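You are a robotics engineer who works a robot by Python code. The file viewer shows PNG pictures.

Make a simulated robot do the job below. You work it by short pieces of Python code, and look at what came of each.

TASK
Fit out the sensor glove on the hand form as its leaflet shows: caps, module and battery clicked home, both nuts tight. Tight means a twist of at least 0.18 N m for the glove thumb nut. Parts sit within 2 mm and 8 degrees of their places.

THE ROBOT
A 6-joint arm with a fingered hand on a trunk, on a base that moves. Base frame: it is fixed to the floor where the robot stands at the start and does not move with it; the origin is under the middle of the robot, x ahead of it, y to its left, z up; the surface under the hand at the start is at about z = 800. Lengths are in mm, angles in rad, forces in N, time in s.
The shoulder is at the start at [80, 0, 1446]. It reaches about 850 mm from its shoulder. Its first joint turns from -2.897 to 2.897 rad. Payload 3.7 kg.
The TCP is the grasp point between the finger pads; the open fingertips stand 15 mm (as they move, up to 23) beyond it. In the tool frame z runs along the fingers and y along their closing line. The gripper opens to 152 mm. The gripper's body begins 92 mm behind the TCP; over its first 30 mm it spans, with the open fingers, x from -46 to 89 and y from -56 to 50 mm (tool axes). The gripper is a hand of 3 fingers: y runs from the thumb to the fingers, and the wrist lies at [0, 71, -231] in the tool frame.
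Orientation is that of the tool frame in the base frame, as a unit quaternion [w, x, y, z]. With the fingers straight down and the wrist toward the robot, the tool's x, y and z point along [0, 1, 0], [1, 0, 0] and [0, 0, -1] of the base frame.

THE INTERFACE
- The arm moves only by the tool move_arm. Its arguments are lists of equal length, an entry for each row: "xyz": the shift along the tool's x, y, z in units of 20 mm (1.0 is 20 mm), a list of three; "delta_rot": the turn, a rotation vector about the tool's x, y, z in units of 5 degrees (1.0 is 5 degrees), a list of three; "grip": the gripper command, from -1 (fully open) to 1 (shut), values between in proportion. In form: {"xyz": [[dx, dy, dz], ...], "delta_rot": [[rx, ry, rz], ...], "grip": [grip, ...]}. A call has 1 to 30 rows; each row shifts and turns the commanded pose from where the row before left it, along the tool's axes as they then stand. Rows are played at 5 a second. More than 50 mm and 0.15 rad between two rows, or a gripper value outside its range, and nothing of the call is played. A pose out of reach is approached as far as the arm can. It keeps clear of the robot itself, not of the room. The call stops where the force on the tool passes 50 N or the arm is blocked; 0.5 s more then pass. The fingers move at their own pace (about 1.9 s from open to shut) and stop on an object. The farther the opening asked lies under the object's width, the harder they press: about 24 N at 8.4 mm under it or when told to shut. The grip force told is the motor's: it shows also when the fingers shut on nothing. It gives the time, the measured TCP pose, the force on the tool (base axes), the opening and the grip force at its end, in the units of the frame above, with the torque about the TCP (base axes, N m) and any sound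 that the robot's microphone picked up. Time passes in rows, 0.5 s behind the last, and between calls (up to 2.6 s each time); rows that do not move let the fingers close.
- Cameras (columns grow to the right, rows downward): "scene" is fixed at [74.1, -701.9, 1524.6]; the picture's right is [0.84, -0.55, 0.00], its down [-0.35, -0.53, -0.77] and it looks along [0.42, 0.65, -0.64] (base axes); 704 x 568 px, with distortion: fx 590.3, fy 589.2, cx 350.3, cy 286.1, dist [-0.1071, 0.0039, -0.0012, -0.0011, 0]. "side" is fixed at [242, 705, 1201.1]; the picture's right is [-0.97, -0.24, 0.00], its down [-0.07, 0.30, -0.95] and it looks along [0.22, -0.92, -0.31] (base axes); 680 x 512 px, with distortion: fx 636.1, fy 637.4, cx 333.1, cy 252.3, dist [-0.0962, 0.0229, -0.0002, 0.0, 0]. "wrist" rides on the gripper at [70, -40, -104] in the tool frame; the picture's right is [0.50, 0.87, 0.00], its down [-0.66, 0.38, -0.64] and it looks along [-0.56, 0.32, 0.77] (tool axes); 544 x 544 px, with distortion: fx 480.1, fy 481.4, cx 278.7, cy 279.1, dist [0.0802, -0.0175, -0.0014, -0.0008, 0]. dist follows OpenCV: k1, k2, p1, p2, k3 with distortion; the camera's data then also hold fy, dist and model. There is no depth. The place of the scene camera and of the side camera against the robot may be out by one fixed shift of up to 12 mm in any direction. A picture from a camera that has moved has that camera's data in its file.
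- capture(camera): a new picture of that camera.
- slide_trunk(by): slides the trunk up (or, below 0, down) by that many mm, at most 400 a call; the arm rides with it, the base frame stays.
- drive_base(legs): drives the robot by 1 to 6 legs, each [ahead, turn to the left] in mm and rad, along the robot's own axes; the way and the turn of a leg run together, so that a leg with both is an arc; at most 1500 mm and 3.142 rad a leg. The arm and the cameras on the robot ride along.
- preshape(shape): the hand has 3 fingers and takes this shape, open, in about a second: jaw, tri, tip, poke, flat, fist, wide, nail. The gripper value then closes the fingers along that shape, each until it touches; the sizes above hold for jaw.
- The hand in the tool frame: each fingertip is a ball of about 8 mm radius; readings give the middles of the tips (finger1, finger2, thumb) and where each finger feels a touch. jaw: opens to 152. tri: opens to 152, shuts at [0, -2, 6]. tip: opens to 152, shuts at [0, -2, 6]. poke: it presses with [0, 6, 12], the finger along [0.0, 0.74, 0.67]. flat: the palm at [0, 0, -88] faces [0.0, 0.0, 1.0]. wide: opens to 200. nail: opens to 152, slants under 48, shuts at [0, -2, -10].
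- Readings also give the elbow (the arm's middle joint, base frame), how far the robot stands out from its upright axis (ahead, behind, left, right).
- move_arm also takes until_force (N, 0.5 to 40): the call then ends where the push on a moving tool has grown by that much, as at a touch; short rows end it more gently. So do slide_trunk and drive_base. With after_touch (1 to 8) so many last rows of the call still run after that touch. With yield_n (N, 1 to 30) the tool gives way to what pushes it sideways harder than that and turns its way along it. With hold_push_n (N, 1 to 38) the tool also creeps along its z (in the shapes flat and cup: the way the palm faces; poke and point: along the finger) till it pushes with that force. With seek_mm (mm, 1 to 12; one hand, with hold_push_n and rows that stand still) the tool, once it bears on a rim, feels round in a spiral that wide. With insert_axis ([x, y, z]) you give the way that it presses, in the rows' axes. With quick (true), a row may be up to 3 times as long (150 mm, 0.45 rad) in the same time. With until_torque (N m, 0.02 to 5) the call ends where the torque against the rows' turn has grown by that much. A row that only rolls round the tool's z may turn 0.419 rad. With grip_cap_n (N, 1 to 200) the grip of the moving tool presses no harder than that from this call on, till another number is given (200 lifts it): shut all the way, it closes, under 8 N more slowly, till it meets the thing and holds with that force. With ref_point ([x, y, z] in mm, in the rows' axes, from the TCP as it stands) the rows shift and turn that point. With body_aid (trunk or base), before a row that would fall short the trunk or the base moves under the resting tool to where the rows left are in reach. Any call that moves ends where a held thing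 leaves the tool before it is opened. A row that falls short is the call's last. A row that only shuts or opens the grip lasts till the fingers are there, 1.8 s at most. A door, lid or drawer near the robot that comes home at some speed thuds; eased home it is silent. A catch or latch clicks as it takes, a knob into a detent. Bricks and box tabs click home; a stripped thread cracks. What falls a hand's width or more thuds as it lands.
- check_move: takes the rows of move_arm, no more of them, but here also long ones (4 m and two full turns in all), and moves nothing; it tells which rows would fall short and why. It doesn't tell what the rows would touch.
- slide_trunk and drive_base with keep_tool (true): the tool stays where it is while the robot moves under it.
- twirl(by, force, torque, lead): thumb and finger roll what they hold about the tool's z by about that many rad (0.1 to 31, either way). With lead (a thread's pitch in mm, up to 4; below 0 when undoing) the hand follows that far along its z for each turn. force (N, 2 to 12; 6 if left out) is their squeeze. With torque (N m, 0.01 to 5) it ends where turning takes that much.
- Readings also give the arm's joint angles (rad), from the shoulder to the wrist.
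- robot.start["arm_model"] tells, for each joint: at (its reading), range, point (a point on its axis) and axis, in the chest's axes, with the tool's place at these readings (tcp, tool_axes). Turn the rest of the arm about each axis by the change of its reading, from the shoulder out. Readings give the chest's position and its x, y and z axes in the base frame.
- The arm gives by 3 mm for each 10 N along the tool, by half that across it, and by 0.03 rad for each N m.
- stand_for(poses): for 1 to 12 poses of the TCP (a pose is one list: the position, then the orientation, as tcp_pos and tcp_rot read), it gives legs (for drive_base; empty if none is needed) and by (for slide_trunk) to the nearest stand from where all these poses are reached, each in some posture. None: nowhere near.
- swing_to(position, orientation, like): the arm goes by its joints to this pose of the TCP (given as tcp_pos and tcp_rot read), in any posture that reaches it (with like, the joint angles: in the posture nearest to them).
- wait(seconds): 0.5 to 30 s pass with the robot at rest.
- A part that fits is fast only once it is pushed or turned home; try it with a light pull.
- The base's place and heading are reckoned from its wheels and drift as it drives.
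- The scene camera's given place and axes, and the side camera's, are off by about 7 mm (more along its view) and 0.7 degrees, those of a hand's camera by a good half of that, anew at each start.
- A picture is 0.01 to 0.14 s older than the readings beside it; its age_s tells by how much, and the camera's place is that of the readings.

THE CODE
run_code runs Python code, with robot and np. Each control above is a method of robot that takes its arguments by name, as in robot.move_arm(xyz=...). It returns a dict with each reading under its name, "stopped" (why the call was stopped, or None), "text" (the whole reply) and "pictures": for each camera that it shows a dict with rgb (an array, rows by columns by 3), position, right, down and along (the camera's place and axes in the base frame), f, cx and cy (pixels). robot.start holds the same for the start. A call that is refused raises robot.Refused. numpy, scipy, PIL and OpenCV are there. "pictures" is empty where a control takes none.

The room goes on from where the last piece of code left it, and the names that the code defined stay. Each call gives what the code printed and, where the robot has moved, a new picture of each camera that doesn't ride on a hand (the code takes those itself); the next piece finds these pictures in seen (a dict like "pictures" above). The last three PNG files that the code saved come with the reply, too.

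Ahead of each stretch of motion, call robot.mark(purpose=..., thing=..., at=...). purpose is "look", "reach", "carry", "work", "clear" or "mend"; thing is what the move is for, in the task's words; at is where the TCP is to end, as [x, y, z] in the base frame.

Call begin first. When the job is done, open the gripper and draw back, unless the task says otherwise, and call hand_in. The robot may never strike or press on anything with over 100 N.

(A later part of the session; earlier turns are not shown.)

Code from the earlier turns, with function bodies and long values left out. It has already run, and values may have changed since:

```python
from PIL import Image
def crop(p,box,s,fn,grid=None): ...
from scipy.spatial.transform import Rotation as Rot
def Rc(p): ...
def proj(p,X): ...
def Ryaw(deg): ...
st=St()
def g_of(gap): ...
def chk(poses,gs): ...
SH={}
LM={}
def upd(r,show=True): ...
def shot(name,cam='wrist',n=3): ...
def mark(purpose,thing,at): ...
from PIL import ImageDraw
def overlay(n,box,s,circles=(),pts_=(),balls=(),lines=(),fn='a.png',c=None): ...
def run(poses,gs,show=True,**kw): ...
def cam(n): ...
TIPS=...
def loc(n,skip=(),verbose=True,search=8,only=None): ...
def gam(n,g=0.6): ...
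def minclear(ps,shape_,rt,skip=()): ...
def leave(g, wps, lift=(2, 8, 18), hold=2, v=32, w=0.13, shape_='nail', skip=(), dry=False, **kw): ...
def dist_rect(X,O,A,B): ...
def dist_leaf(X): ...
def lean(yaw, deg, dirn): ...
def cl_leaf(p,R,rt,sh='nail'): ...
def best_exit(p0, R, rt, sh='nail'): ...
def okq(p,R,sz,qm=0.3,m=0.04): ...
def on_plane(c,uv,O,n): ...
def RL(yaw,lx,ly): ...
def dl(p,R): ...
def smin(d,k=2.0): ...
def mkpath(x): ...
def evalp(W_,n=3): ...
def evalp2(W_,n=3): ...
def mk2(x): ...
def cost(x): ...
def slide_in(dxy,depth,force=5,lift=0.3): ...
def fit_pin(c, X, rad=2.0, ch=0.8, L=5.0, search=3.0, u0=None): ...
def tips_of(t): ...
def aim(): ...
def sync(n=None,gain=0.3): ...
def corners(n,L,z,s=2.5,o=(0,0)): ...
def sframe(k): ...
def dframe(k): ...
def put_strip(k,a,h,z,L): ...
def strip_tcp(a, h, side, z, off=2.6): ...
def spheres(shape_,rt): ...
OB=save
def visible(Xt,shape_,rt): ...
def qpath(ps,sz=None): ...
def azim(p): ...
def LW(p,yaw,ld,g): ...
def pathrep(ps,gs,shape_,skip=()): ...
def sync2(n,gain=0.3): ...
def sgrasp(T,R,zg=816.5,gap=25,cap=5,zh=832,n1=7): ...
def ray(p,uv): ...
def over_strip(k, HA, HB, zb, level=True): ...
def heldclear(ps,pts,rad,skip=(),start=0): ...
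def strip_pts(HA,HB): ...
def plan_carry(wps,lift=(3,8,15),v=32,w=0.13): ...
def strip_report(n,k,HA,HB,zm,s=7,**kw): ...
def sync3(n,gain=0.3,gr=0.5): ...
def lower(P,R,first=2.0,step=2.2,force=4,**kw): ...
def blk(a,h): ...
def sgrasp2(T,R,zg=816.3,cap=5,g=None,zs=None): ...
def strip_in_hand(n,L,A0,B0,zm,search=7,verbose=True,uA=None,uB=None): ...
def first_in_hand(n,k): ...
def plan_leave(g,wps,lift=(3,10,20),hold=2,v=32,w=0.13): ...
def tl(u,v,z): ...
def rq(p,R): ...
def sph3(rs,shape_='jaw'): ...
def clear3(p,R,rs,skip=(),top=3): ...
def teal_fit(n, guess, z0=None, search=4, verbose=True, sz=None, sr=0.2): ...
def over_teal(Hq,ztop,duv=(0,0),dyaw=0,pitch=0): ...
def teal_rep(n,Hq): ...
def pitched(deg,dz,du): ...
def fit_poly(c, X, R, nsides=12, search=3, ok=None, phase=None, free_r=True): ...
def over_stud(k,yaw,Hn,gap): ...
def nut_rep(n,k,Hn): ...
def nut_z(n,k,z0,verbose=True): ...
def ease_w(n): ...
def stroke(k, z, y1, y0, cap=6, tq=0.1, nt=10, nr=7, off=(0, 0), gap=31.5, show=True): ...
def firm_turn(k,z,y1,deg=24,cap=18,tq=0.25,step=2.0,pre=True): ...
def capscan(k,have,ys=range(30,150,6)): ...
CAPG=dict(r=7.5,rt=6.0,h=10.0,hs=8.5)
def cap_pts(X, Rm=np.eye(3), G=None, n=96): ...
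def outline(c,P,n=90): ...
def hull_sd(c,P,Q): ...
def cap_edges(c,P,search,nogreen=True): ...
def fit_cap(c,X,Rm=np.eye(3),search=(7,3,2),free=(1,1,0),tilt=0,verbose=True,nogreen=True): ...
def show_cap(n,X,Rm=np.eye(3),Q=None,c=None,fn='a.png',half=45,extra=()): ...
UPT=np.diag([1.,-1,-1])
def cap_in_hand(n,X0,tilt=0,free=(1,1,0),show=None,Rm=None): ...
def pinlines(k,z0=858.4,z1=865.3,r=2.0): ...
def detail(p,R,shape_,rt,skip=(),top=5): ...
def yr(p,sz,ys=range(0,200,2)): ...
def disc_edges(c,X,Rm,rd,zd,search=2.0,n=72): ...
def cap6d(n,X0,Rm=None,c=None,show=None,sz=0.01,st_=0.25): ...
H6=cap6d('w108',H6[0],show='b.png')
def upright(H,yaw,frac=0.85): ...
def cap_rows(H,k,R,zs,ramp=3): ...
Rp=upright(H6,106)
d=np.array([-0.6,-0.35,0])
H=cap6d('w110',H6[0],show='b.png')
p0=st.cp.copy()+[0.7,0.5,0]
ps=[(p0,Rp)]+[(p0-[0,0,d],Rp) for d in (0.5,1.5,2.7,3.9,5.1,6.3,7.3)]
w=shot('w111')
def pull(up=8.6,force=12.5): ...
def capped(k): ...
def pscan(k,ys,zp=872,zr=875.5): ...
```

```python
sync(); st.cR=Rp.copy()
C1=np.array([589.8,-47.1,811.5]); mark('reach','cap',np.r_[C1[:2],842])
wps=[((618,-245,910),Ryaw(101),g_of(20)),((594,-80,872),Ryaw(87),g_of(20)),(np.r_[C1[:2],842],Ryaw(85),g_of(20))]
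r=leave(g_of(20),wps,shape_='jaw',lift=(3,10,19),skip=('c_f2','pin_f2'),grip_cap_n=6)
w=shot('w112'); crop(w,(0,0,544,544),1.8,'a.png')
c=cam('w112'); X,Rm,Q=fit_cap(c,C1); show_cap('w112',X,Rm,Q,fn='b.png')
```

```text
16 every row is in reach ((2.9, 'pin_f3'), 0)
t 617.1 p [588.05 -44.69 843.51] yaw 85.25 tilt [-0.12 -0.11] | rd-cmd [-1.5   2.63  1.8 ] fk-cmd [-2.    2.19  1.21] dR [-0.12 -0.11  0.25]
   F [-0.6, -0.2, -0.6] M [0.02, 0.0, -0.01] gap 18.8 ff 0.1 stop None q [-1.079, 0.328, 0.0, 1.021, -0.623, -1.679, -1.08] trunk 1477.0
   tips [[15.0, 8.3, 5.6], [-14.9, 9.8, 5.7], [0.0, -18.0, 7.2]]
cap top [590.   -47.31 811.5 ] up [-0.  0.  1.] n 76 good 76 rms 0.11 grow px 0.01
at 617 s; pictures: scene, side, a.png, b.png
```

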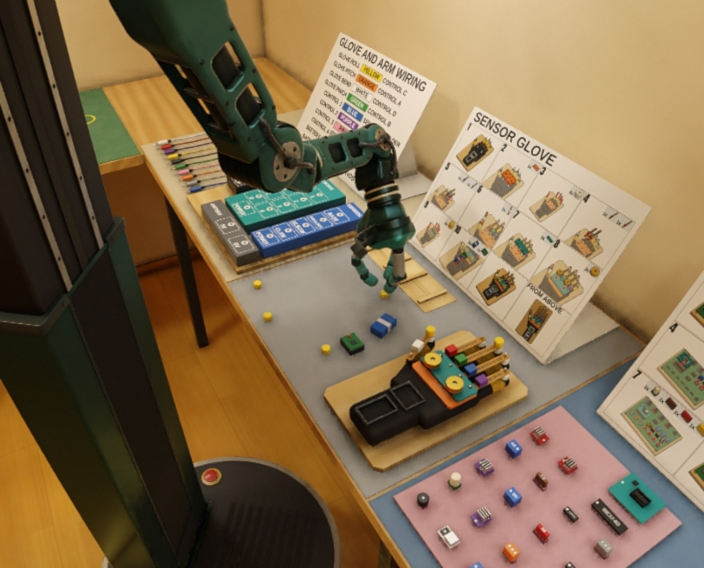

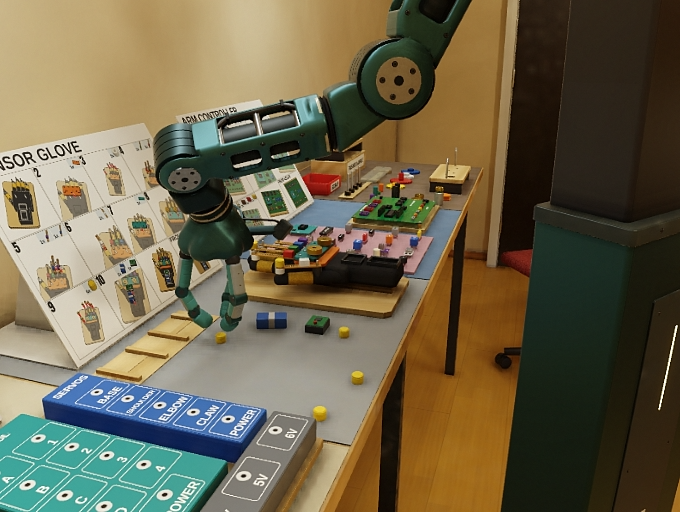

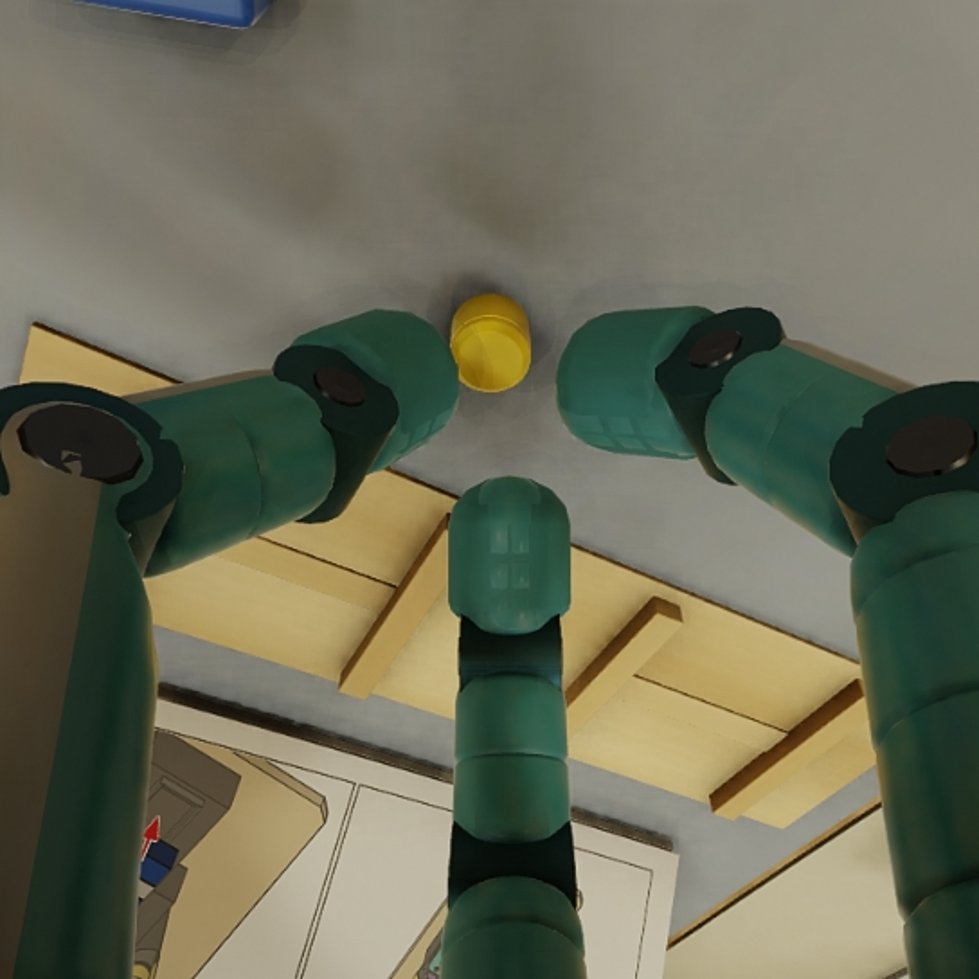

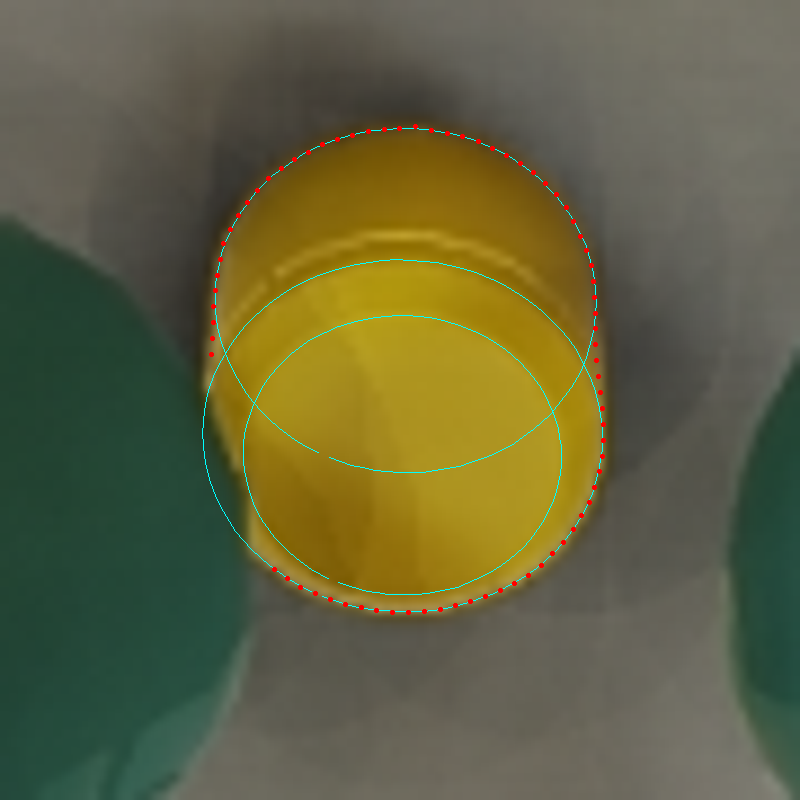

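```python
def pick_cap(T,R,n,zg=816.3):
    mark('reach','cap',np.r_[T[:2],zg]); z0=st.cp[2]
    r=sgrasp2(T,R,zg=zg,cap=6,zs=[z0-4,z0-11,824,zg+3.5,zg+1,zg])
    w=shot(n); H=cap6d(n,[0,0,st.p[2]-811.5],show='b.png'); ok=11<r['finger_gap']<14.5 and r['finger_force']>3
    return H,ok
def carry_cap(H,k,yaw,via,n,zh=883.5):
    R=upright(H,yaw,0.8); tgt=np.r_[LM[k][:2],zh]-R@H[2]; mark('carry','cap',tgt-[0,0,zh-858.4])
    ps,gs=plan_carry([(np.array(p,float),Ryaw(y),1) for p,y in via]+[(tgt,R,1)],lift=(3,9,18))
    t=chk(ps,gs).split('\n')[0]; mc=minclear(ps[2:],'jaw',13.5,()); print(t,mc,len(ps),min(heldclear(ps,H[2][None],7.5,start=4)))
    if not t.startswith('every') or mc[0][0]<2: return None,R
    r=run(ps,gs); w=shot(n); loc(n); crop(w,(0,0,544,544),1.8,'a.png'); H=cap6d(n,H[0],show='b.png'); pinview(n)
    return H,R
def pinview(n,fn='c.png'):
    c=cam(n); ims=[]
    for k in TIPS:
        if (LM[k]-c['position'])@Rc(c)[:,2]<40: continue
        u=proj(c,LM[k])[0].round().astype(int)
        if u.min()<5 or u.max()>538: continue
        ims.append(overlay(n,(u[0]-16,u[1]-22,u[0]+16,u[1]+14),10,lines=pinlines(k) if not k.startswith('gp') else [],circles=[(LM[k],1.3)],fn=None)); ImageDraw.Draw(ims[-1]).text((3,3),k,fill=(255,255,255))
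    if ims:
        W=Image.new('RGB',(320*min(4,len(ims)),360*((len(ims)+3)//4))); [W.paste(im,(320*(i%4),360*(i//4))) for i,im in enumerate(ims)]; W.save(fn)
H,ok=pick_cap(np.array([589.95,-47.25]),Ryaw(85),'w113')
if ok:
    OB.pop('cap1')
    H,Rp=carry_cap(H,'f3',69,[((593,-85,872),83),((612,-235,908),74),((620,-303,905),70)],'w114')
```

```text
t 619.5 p [590.09 -47.57 817.43] yaw 85.25 tilt [-0.11  0.01] | rd-cmd [ 0.01 -0.44  0.8 ] fk-cmd [ 0.28 -0.19  1.46] dR [-0.11  0.01  0.25]
   F [0.0, 0.1, 0.4] M [0.0, 0.01, 0.02] gap 10.8 ff 5.7 stop None q [-1.07, 0.38, 0.0, 0.831, -0.621, -1.56, -1.007] trunk 1477.0
   tips [[12.1, 7.6, 5.4], [-11.7, 6.6, 6.2], [-0.9, -11.4, 5.8]]
   >> mean force: [-0.25, 0.12, 0.27]
   >> touch: [[6.6, 5.0, 7.0], [-5.8, 3.7, 5.9], [0.4, -6.6, 5.8]]
w113 top [0.15 1.52 5.93] bottom [-0.48  0.98 17.38] up [ 0.05  0.05 -1.  ] tilt 4.1 n 23 32 med 0.14
at 620 s; pictures: scene, side, b.png
```

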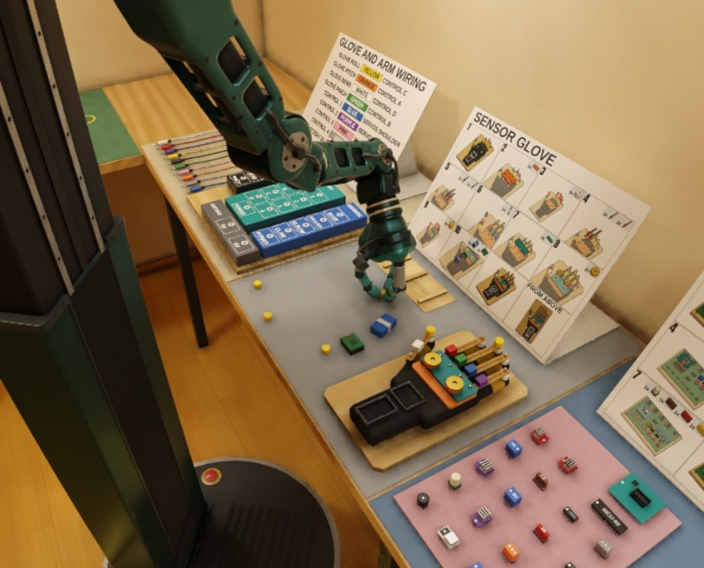

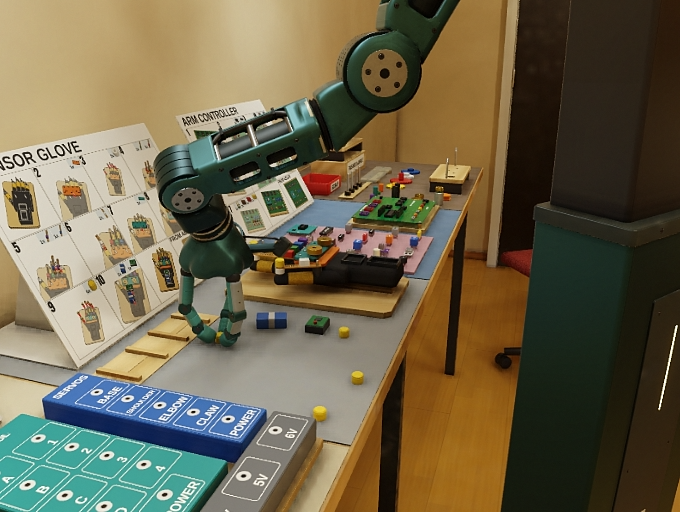

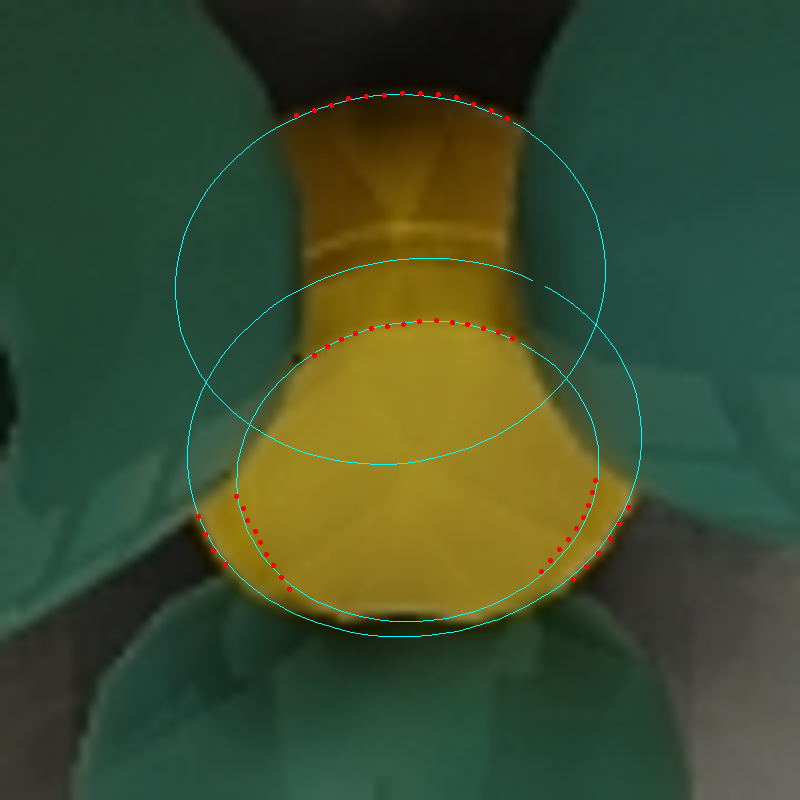

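```python
_c6=cap6d
def cap6d(n,X0,**kw):
    X,Rm,b=_c6(n,X0,**kw); u=Rm[:,2]-0.03*np.array([0.5,0.87,0]); u/=np.linalg.norm(u); ax=np.cross(UPT[:,2],u)
    Rm=Rot.from_rotvec(ax).as_matrix()@UPT; return X,Rm,X-CAPG['h']*Rm[:,2]
def pick_cap(T,R,n,zg=816.3):
    mark('reach','cap',np.r_[T[:2],zg]); z0=st.cp[2]
    r=sgrasp2(T,R,zg=zg,cap=6,zs=[z0-4,z0-11,824,zg+3.5,zg+1,zg])
    w=shot(n); H=cap6d(n,[0,0,(st.p[2]+zg)/2-811.5],show='b.png'); ok=9.5<r['finger_gap']<15 and r['finger_force']>3 and len(r.get('touch',[]))==3
    return H,ok
H=cap6d('w113',[0.15,1.5,5.4]); OB.pop('cap1')
H,Rp=carry_cap(H,'f3',69,[((593,-85,872),83),((612,-235,908),74),((620,-303,905),70)],'w114')
print(H)
```

```text
w113 top [0.46 1.35 5.4 ] bottom [-0.15  0.8  16.85] up [ 0.05  0.05 -1.  ] tilt 4.1 n 22 31 med 0.11
every row is in reach ((18.5, 'c_f2'), 12) 15 (9.8, 'pin_f3')
t 623.0 p [ 621.08 -320.02  901.73] yaw 69.32 tilt [1.65 1.32] | rd-cmd [-0.69 -1.12  0.66] fk-cmd [-1.01  0.07  2.12] dR [0.11 0.01 0.34]
   F [1.1, -0.8, -0.9] M [0.01, 0.0, 0.0] gap 10.7 ff 5.9 stop None q [-0.379, 0.478, 0.0, 1.012, -0.679, -1.55, -1.518] trunk 1477.0
   tips [[12.1, 7.6, 5.4], [-11.8, 6.9, 6.2], [0.0, -13.2, 6.0]]
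   >> touch: [[6.8, 4.1, 7.9], [-6.5, 3.8, 6.1], [0.1, -6.3, 5.6]]
w114 pose [ 621.33 -319.36  900.41] yaw 69.27 d [ 0.25  0.66 -1.32] [ 0.    0.   -0.05] | ep-cmd [-0.6   0.13  0.07] rms 0.37 []
   used ['f3', 'f4']
w114 top [0.68 1.14 5.4 ] bottom [-0.3   0.5  16.82] up [ 0.09  0.06 -0.99] tilt 5.9 n 23 24 med 0.09
(array([0.68, 1.14, 5.4 ]), array([[ 1.  ,  0.  ,  0.07],
       [-0.  , -1.  ,  0.03],
       [ 0.07, -0.03, -1.  ]]), array([-0.13,  0.8 , 16.85]))
at 623 s; pictures: scene, side, a.png, b.png, c.png
```

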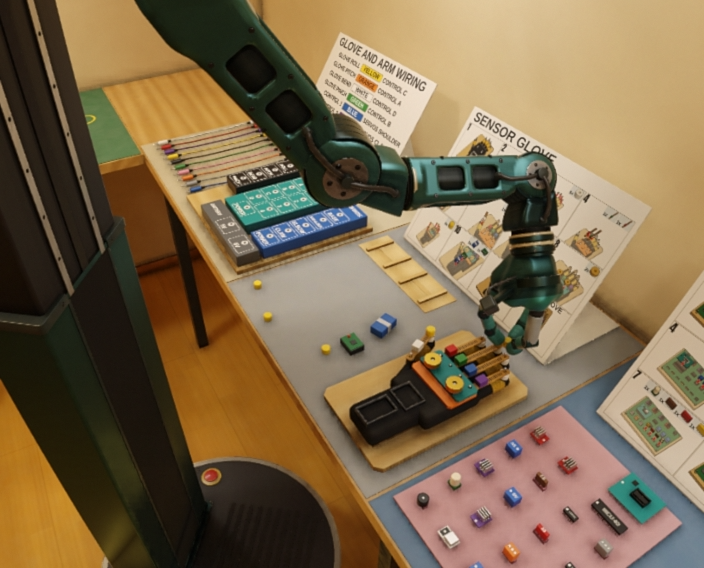

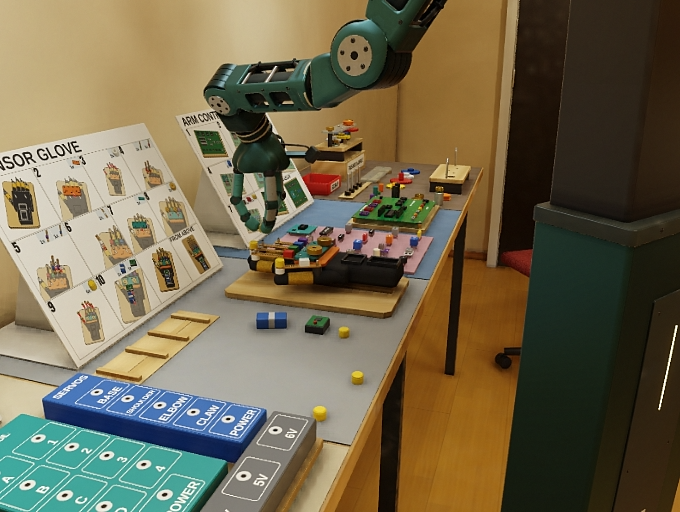

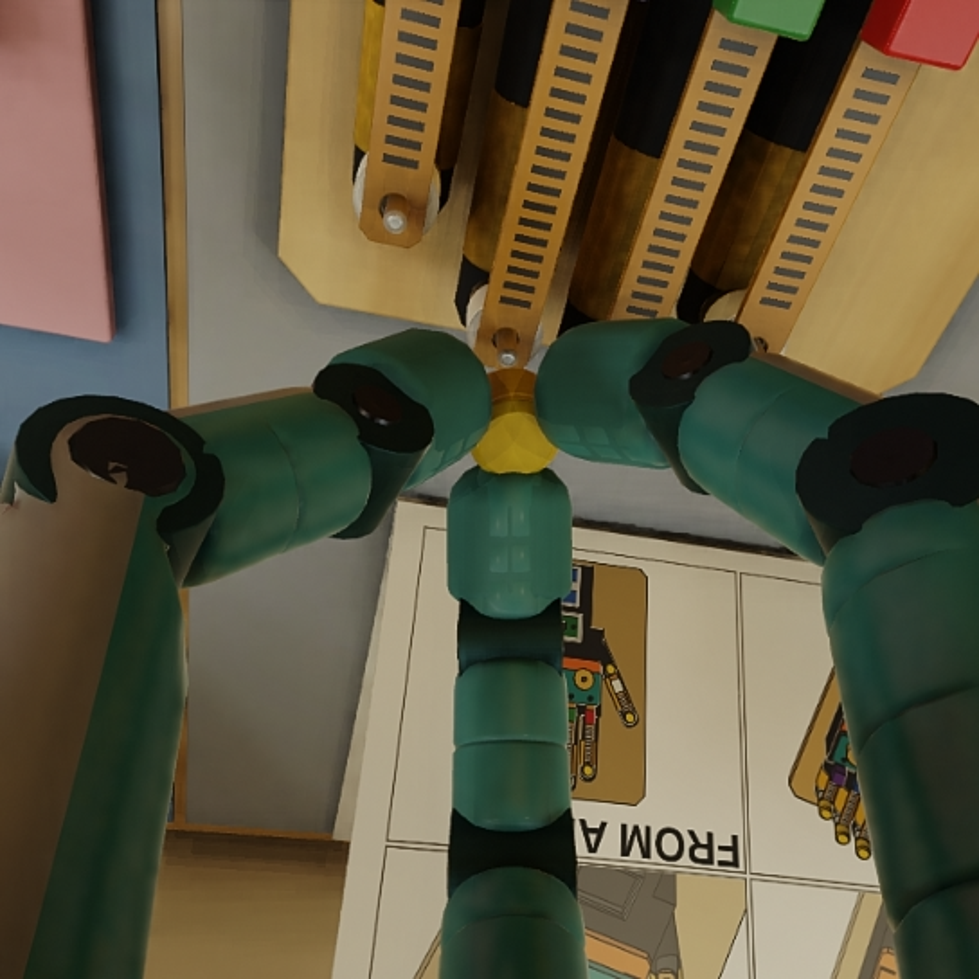

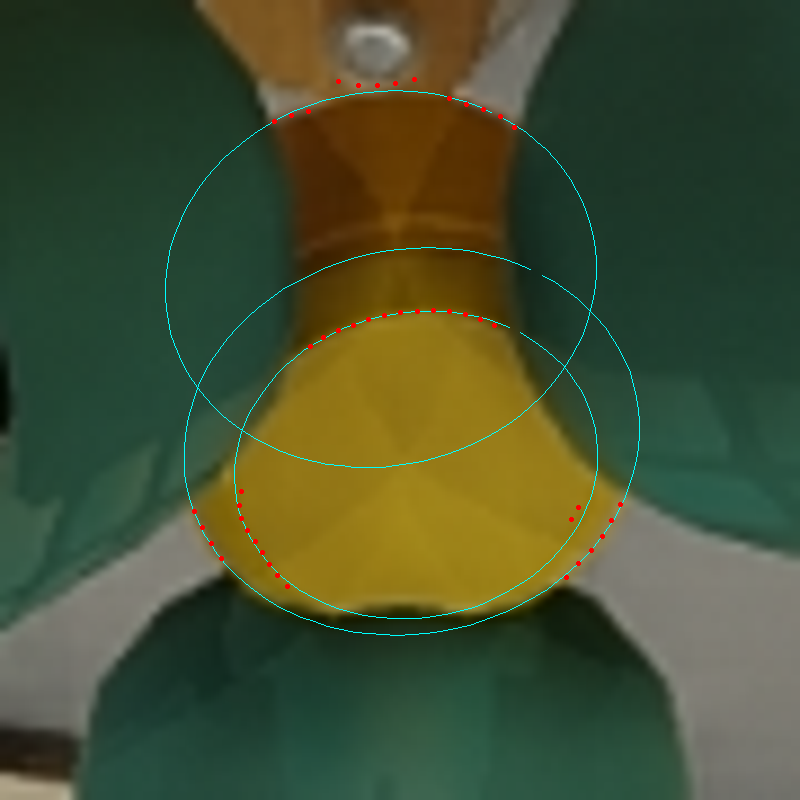

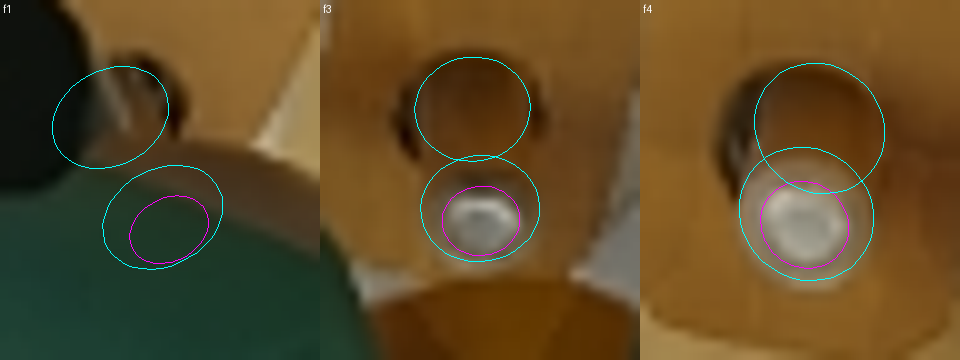

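```python
def set_cap(H,k,yaw,n0,n1,force=5):
    sync3(n0); R=upright(H,yaw,0.7)
    ps=cap_rows(H,k,R,(880,876,872.3,869.3,867.3,865.3,863.3,861.3,859.5,858))
    t=chk(ps,[1]*len(ps)).split('\n')[0]; print(t,detail(*ps[-1],'jaw',13,skip=('pin_'+k,),top=3))
    r=run(ps,[1]*len(ps),until_force=force)
    w=shot(n1); loc(n1); H2=cap6d(n1,H[0]); b=w['ep']+w['eR']@H2[2]; print('cap bottom',b,'off pin',(b-LM[k])[:2])
    return R,b,r
def press_cap(R,n,depth=7.3):
    if st.r['stopped']: sync(); st.cR=R.copy()
    p0=st.cp.copy(); mark('work','cap',p0-[0,0,3]); ds=np.r_[0.5,np.arange(1.5,depth-0.5,1.2),depth]
    ps=[(p0,R)]+[(p0-[0,0,d],R) for d in ds]
    r=run(ps,[1]*len(ps),until_force=13,grip_cap_n=18); st.cR=R.copy()
    if np.linalg.norm(st.cp-st.p)<1e-6: sync()
    w=shot(n); crop(w,(100,50,460,410),2.6,'a.png')
    return 'snap' in r['text'],r
Rp,b,r=set_cap(H,'f3',69,'w114','w115')
if b[2]<861.5 and np.linalg.norm((b-LM['f3'])[:2])<2.2:
    ok,r=press_cap(Rp,'w116')
    if ok: r=pull(up=r['force'][2]*0.62+2.5)
else: crop(SH['w115'],(100,50,460,410),2.6,'a.png')
```

```text
seen-aim [-1.17  0.13 -0.21]
every row is in reach [(2.0, 's_blue', 0), (4.5, 's_green', 0), (4.5, 'spf3', 7)]
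t 625.3 p [ 622.11 -318.93  875.78] yaw 69.06 tilt [2.03 2.06] | rd-cmd [-0.51  0.61  0.89] fk-cmd [0.39 0.19 1.05] dR [-0.11 -0.15  0.09]
   F [-1.0, 0.0, 1.5] M [-0.01, -0.01, -0.02] gap 10.7 ff 5.3 stop None q [-0.379, 0.536, 0.0, 0.808, -0.681, -1.452, -1.431] trunk 1476.0
   tips [[12.1, 7.6, 5.4], [-11.8, 6.9, 6.2], [0.0, -13.2, 6.0]]
   >> touch: [[6.6, 3.8, 6.8], [-5.7, 4.3, 6.5], [-0.4, -5.6, 5.6]]
w115 pose [ 623.31 -318.81  876.31] yaw 69.08 d [1.2  0.12 0.53] [-0.    0.    0.01] | ep-cmd [1.14 0.52 1.5 ] rms 0.04 []
   used ['f4']
w115 top [0.44 1.2  5.4 ] bottom [-0.22  0.67 16.85] up [ 0.06  0.05 -1.  ] tilt 4.2 n 24 25 med 0.13
cap bottom [ 623.1  -317.32  859.48] off pin [1.17 0.68]
t 627.4 p [ 623.58 -319.52  872.92] yaw 69.07 tilt [1.92 2.08] | rd-cmd [0.59 0.6  5.39] fk-cmd [ 2.23 -0.97  5.42] dR [-0.23 -0.13  0.09]
   F [-3.5, -0.1, 12.3] M [0.01, 0.03, 0.01] gap 10.3 ff 18.1 stop None q [-0.379, 0.555, 0.0, 0.756, -0.686, -1.426, -1.41] trunk 1477.1
   tips [[10.8, 6.3, 5.0], [-10.7, 6.6, 4.4], [0.6, -10.3, 5.3]]
   >> touch: [[6.6, 4.1, 5.0], [-6.3, 3.8, 4.2], [-1.2, -6.2, 4.1]]
   >> heard: snap
   (resync)
t 628.9 p [ 622.76 -318.57  875.59] yaw 68.95 tilt [2.05 2.17] | rd-cmd [ 0.66  1.04 -1.72] fk-cmd [-0.77  0.17 -2.14] dR [-0.09 -0.04 -0.02]
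   F [-0.5, -0.1, -1.1] M [0.02, 0.0, -0.04] gap 10.3 ff 18.0 stop None q [-0.379, 0.534, 0.0, 0.812, -0.681, -1.454, -1.433] trunk 1475.4
   tips [[9.4, 5.5, 4.7], [-10.7, 6.6, 4.4], [0.0, -11.4, 5.6]]
   >> touch: [[7.0, 3.8, 6.9], [-6.2, 3.9, 6.0], [0.2, -5.9, 6.2]]
at 629 s; pictures: scene, side, a.png
```

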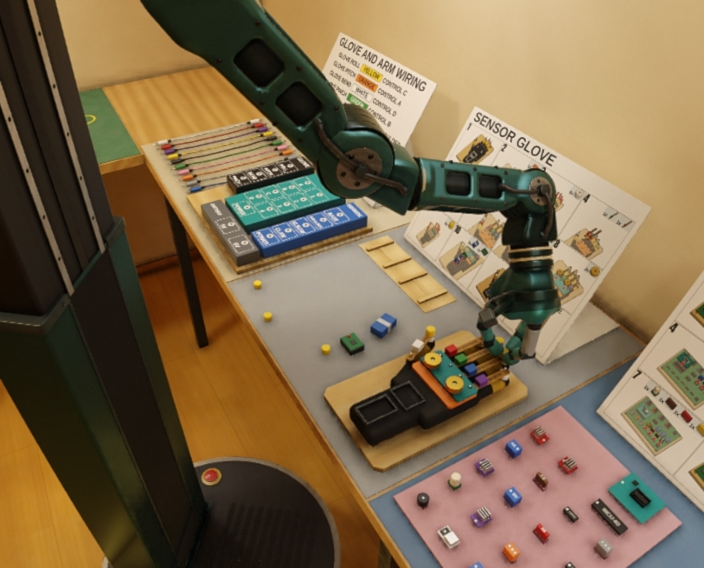

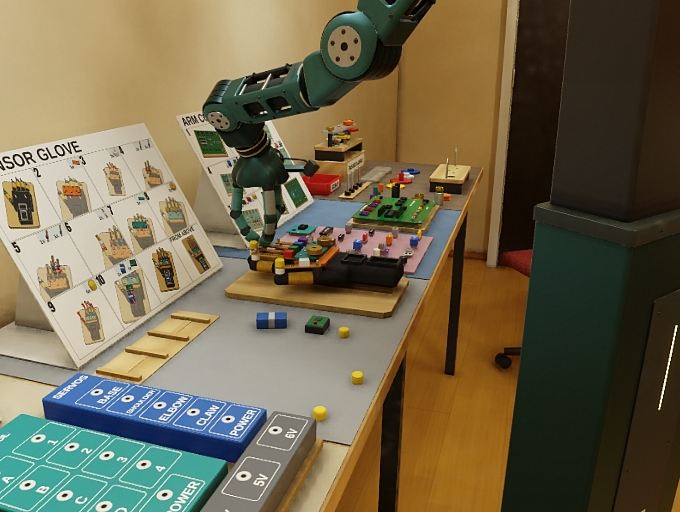

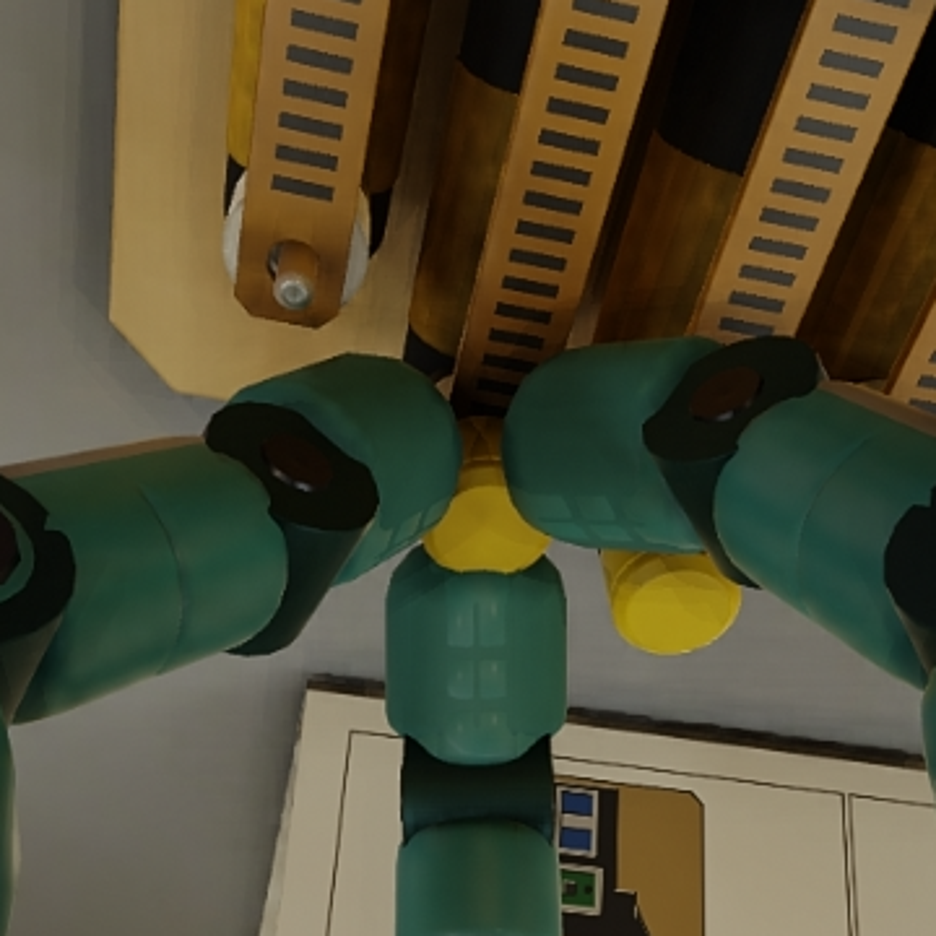

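```python
print(upd(robot.wait(seconds=0.5),False)['force'])
capped('f3'); sync(); st.cR=Rp.copy()
C3=np.array([425.2,-110.2,811.5])
for y in range(70,125,8): print(y,detail(np.r_[C3[:2],816.3],Ryaw(y),'jaw',18,skip=('cap3',),top=2))
mark('reach','cap',np.r_[C3[:2],842])
wps=[((575,-268,912),Ryaw(77),g_of(20)),((470,-160,895),Ryaw(95),g_of(20)),((430,-116,858),Ryaw(101),g_of(20)),(np.r_[C3[:2],842],Ryaw(102),g_of(20))]
r=leave(g_of(19),wps,shape_='jaw',lift=(3,10,19),skip=('c_f3','pin_f3'),grip_cap_n=6)
w=shot('w117'); crop(w,(0,0,544,544),1.8,'a.png')
c=cam('w117'); X,Rm,Q=fit_cap(c,C3); show_cap('w117',X,Rm,Q,fn='b.png')
```

```text
[-0.2, -0.5, -0.2]
70 [(-4.3, 'mod', 8), (37.2, 'board', 16)]
78 [(-2.4, 'mod', 8), (36.2, 'board', 16)]
86 [(0.6, 'mod', 8), (35.8, 'board', 16)]
94 [(4.1, 'mod', 8), (36.1, 'board', 16)]
102 [(7.7, 'mod', 8), (37.0, 'board', 16)]
110 [(10.1, 'mod', 15), (38.5, 'board', 16)]
118 [(6.9, 'mod', 15), (40.7, 'board', 16)]
17 every row is in reach ((4.8, 's_green'), 0)
t 633.9 p [ 424.92 -109.49  842.53] yaw 102.00 tilt [-0.11 -0.01] | rd-cmd [-0.95  0.75  0.9 ] fk-cmd [0.39 0.67 0.16] dR [-0.11 -0.01  0.  ]
   F [0.2, -0.5, -0.5] M [0.0, -0.01, -0.02] gap 19.2 ff 0.0 stop None q [-1.103, -0.279, 0.0, 1.733, -0.689, -1.597, -1.353] trunk 1475.4
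   tips [[16.0, 8.8, 5.5], [-15.0, 8.8, 6.0], [1.0, -18.2, 6.3]]
cap top [ 424.17 -109.89  811.5 ] up [ 0. -0.  1.] n 90 good 90 rms 0.10 grow px -0.24
at 634 s; pictures: scene, side, a.png, b.png
```

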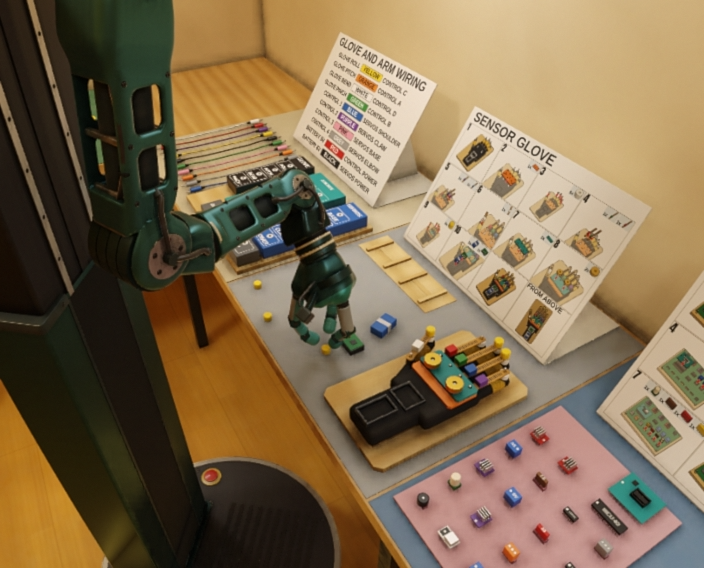

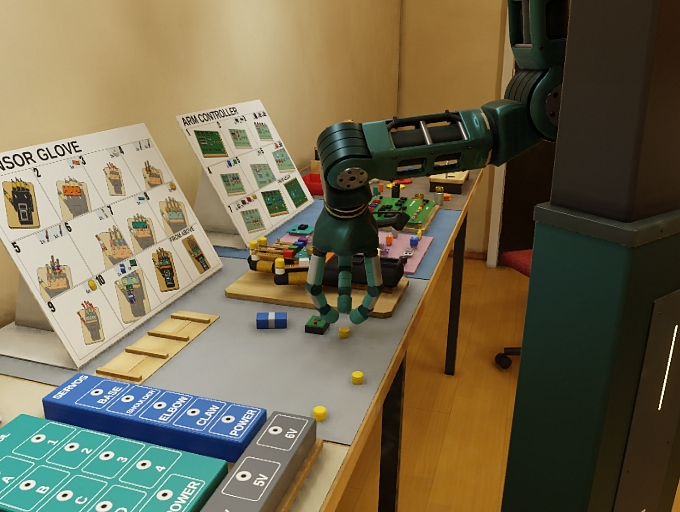

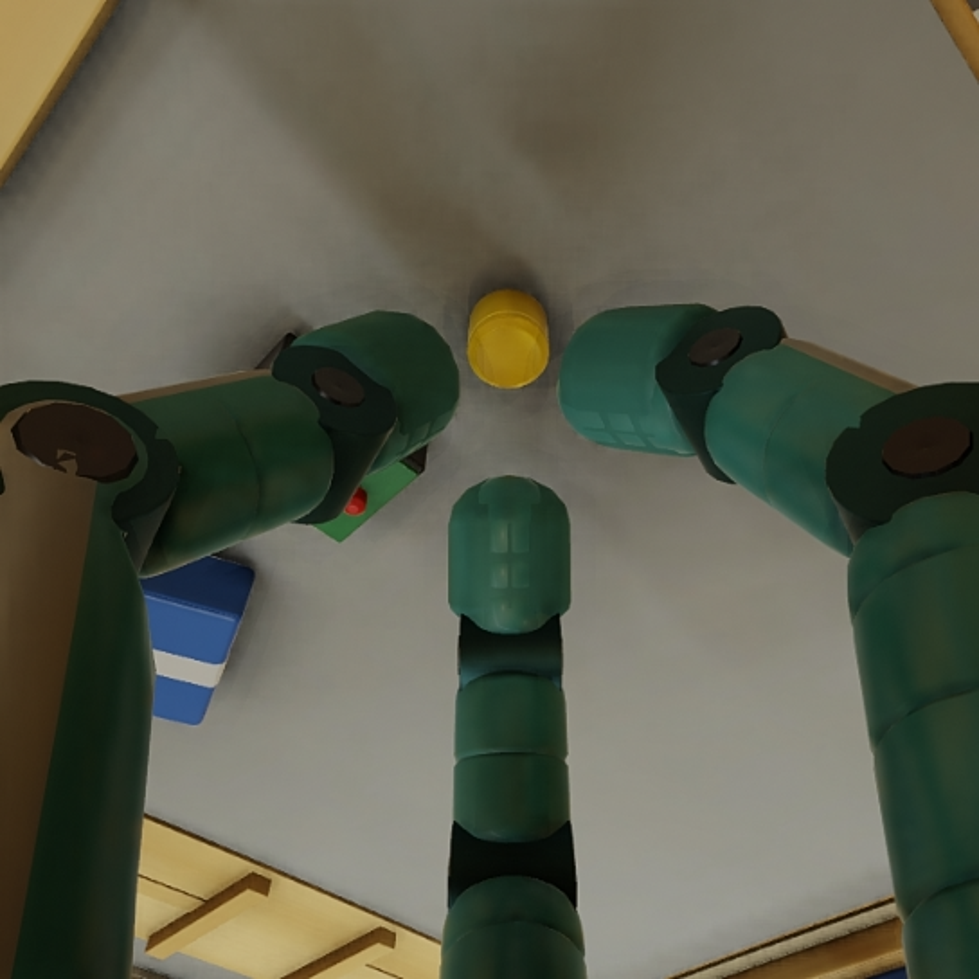

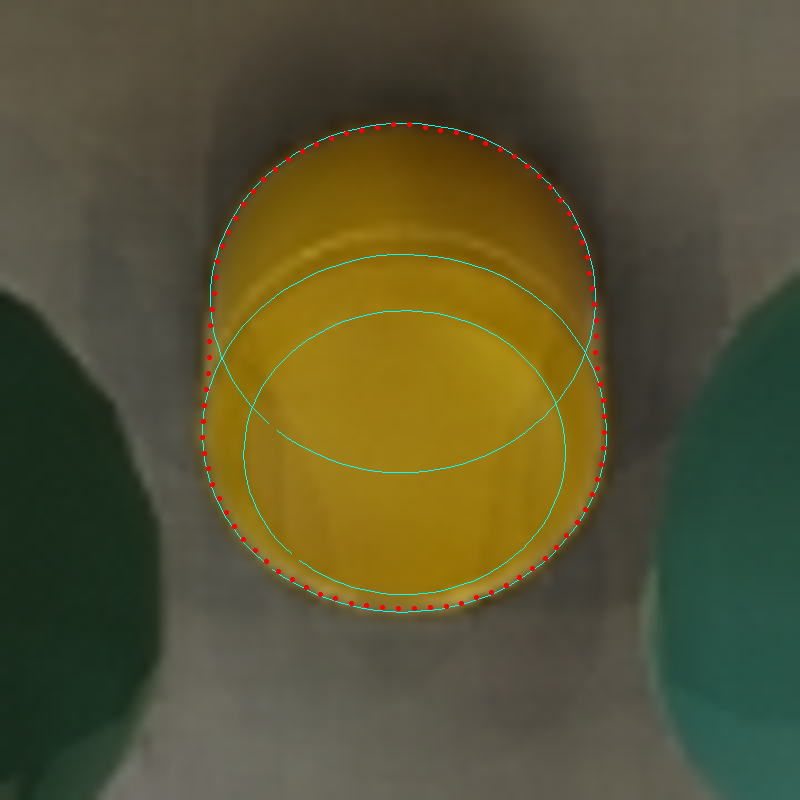

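```python
pscan('f4',range(56,100,6))
H,ok=pick_cap(np.array([424.7,-110.05]),Ryaw(102),'w118',zg=816.0)
if ok:
    OB.pop('cap3')
    H,Rp=carry_cap(H,'f4',70,[((440,-130,868),99),((520,-235,912),84),((588,-327,907),72)],'w119')
    print(H)
```

```text
f4 56 True [(-0.2, 's_purple', 14), (0.1, 's_blue', 0), (1.8, 'spf4', 14)] [(1.3, 's_blue', 0), (5.6, 's_purple', 14)]
f4 62 True [(-0.4, 's_purple', 0), (0.6, 's_blue', 0), (1.8, 'spf4', 0)] [(1.5, 's_blue', 0), (4.8, 'c_f3', 7)]
f4 68 True [(-0.9, 's_purple', 0), (1.2, 's_blue', 0), (1.7, 'spf4', 0)] [(1.9, 's_blue', 0), (2.9, 'c_f3', 7)]
f4 74 True [(-1.4, 's_purple', 0), (0.3, 'c_f3', 8), (1.7, 'spf4', 0)] [(1.1, 'c_f3', 7), (2.4, 's_blue', 0)]
f4 80 True [(-1.8, 's_purple', 0), (-1.5, 'c_f3', 8), (1.7, 'spf4', 0)] [(-0.8, 'c_f3', 8), (2.7, 's_purple', 0)]
f4 86 True [(-3.1, 'c_f3', 8), (-2.2, 's_purple', 0), (1.7, 'spf4', 0)] [(-2.3, 'c_f3', 8), (2.0, 's_purple', 0)]
f4 92 True [(-4.3, 'c_f3', 8), (-2.3, 's_purple', 0), (1.7, 'spf4', 0)] [(-3.4, 'c_f3', 7), (1.5, 's_purple', 0)]
f4 98 True [(-5.1, 'c_f3', 8), (-2.3, 's_purple', 0), (1.3, 'pin_f3', 8)] [(-4.2, 'c_f3', 7), (1.2, 'pin_f3', 8)]
t 636.2 p [ 425.03 -110.3   815.68] yaw 102.00 tilt [-0.22 -0.14] | rd-cmd [1.04 0.18 0.7 ] fk-cmd [-0.37 -0.67 -1.35] dR [-0.22 -0.14  0.  ]
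   F [0.0, -0.3, 0.1] M [-0.02, 0.01, 0.0] gap 11.6 ff 6.1 stop None q [-1.098, -0.257, 0.0, 1.607, -0.689, -1.517, -1.292] trunk 1475.4
   tips [[12.4, 6.7, 6.7], [-11.0, 5.7, 5.4], [0.1, -13.7, 5.8]]
   >> mean force: [0.12, 0.33, 0.28]
   >> touch: [[7.3, 3.2, 7.4], [-6.3, 2.6, 5.7], [0.7, -7.4, 5.6]]
w118 top [ 0.48 -0.2   4.34] bottom [-0.03 -0.37 15.81] up [ 0.04  0.01 -1.  ] tilt 2.7 n 21 33 med 0.14
every row is in reach ((11.8, 'mod'), 0) 15 (9.8, 'pin_f4')
t 639.7 p [ 600.88 -340.26  900.51] yaw 69.93 tilt [0.02 1.39] | rd-cmd [1.24 0.25 1.6 ] fk-cmd [0.24 0.25 0.82] dR [ 0.06 -0.06 -0.08]
   F [0.0, -0.1, -0.1] M [-0.02, 0.04, -0.01] gap 12.1 ff 5.9 stop None q [-0.332, 0.424, 0.0, 1.094, -0.707, -1.531, -1.574] trunk 1475.4
   tips [[10.7, 7.0, 5.8], [-11.0, 5.7, 5.4], [0.1, -13.7, 5.8]]
   >> touch: [[5.7, 3.6, 6.8], [-6.5, 2.9, 6.6], [-0.2, -7.7, 5.6]]
w119 pose [ 601.77 -340.41  900.97] yaw 69.93 d [ 0.89 -0.15  0.45] [-0.   -0.01  0.  ] | ep-cmd [1.64 0.1  1.66] rms 0.04 []
   used ['f4']
w119 top [ 0.79 -0.16  4.34] bottom [ 0.71 -0.98 15.79] up [ 0.01  0.07 -1.  ] tilt 4.1 n 10 33 med 0.15
(array([ 0.79, -0.16,  4.34]), array([[ 1.  , -0.  , -0.01],
       [ 0.  , -1.  ,  0.05],
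       [-0.01, -0.05, -1.  ]]), array([ 0.88, -0.68, 15.81]))
at 640 s; pictures: scene, side, a.png, b.png, c.png
```

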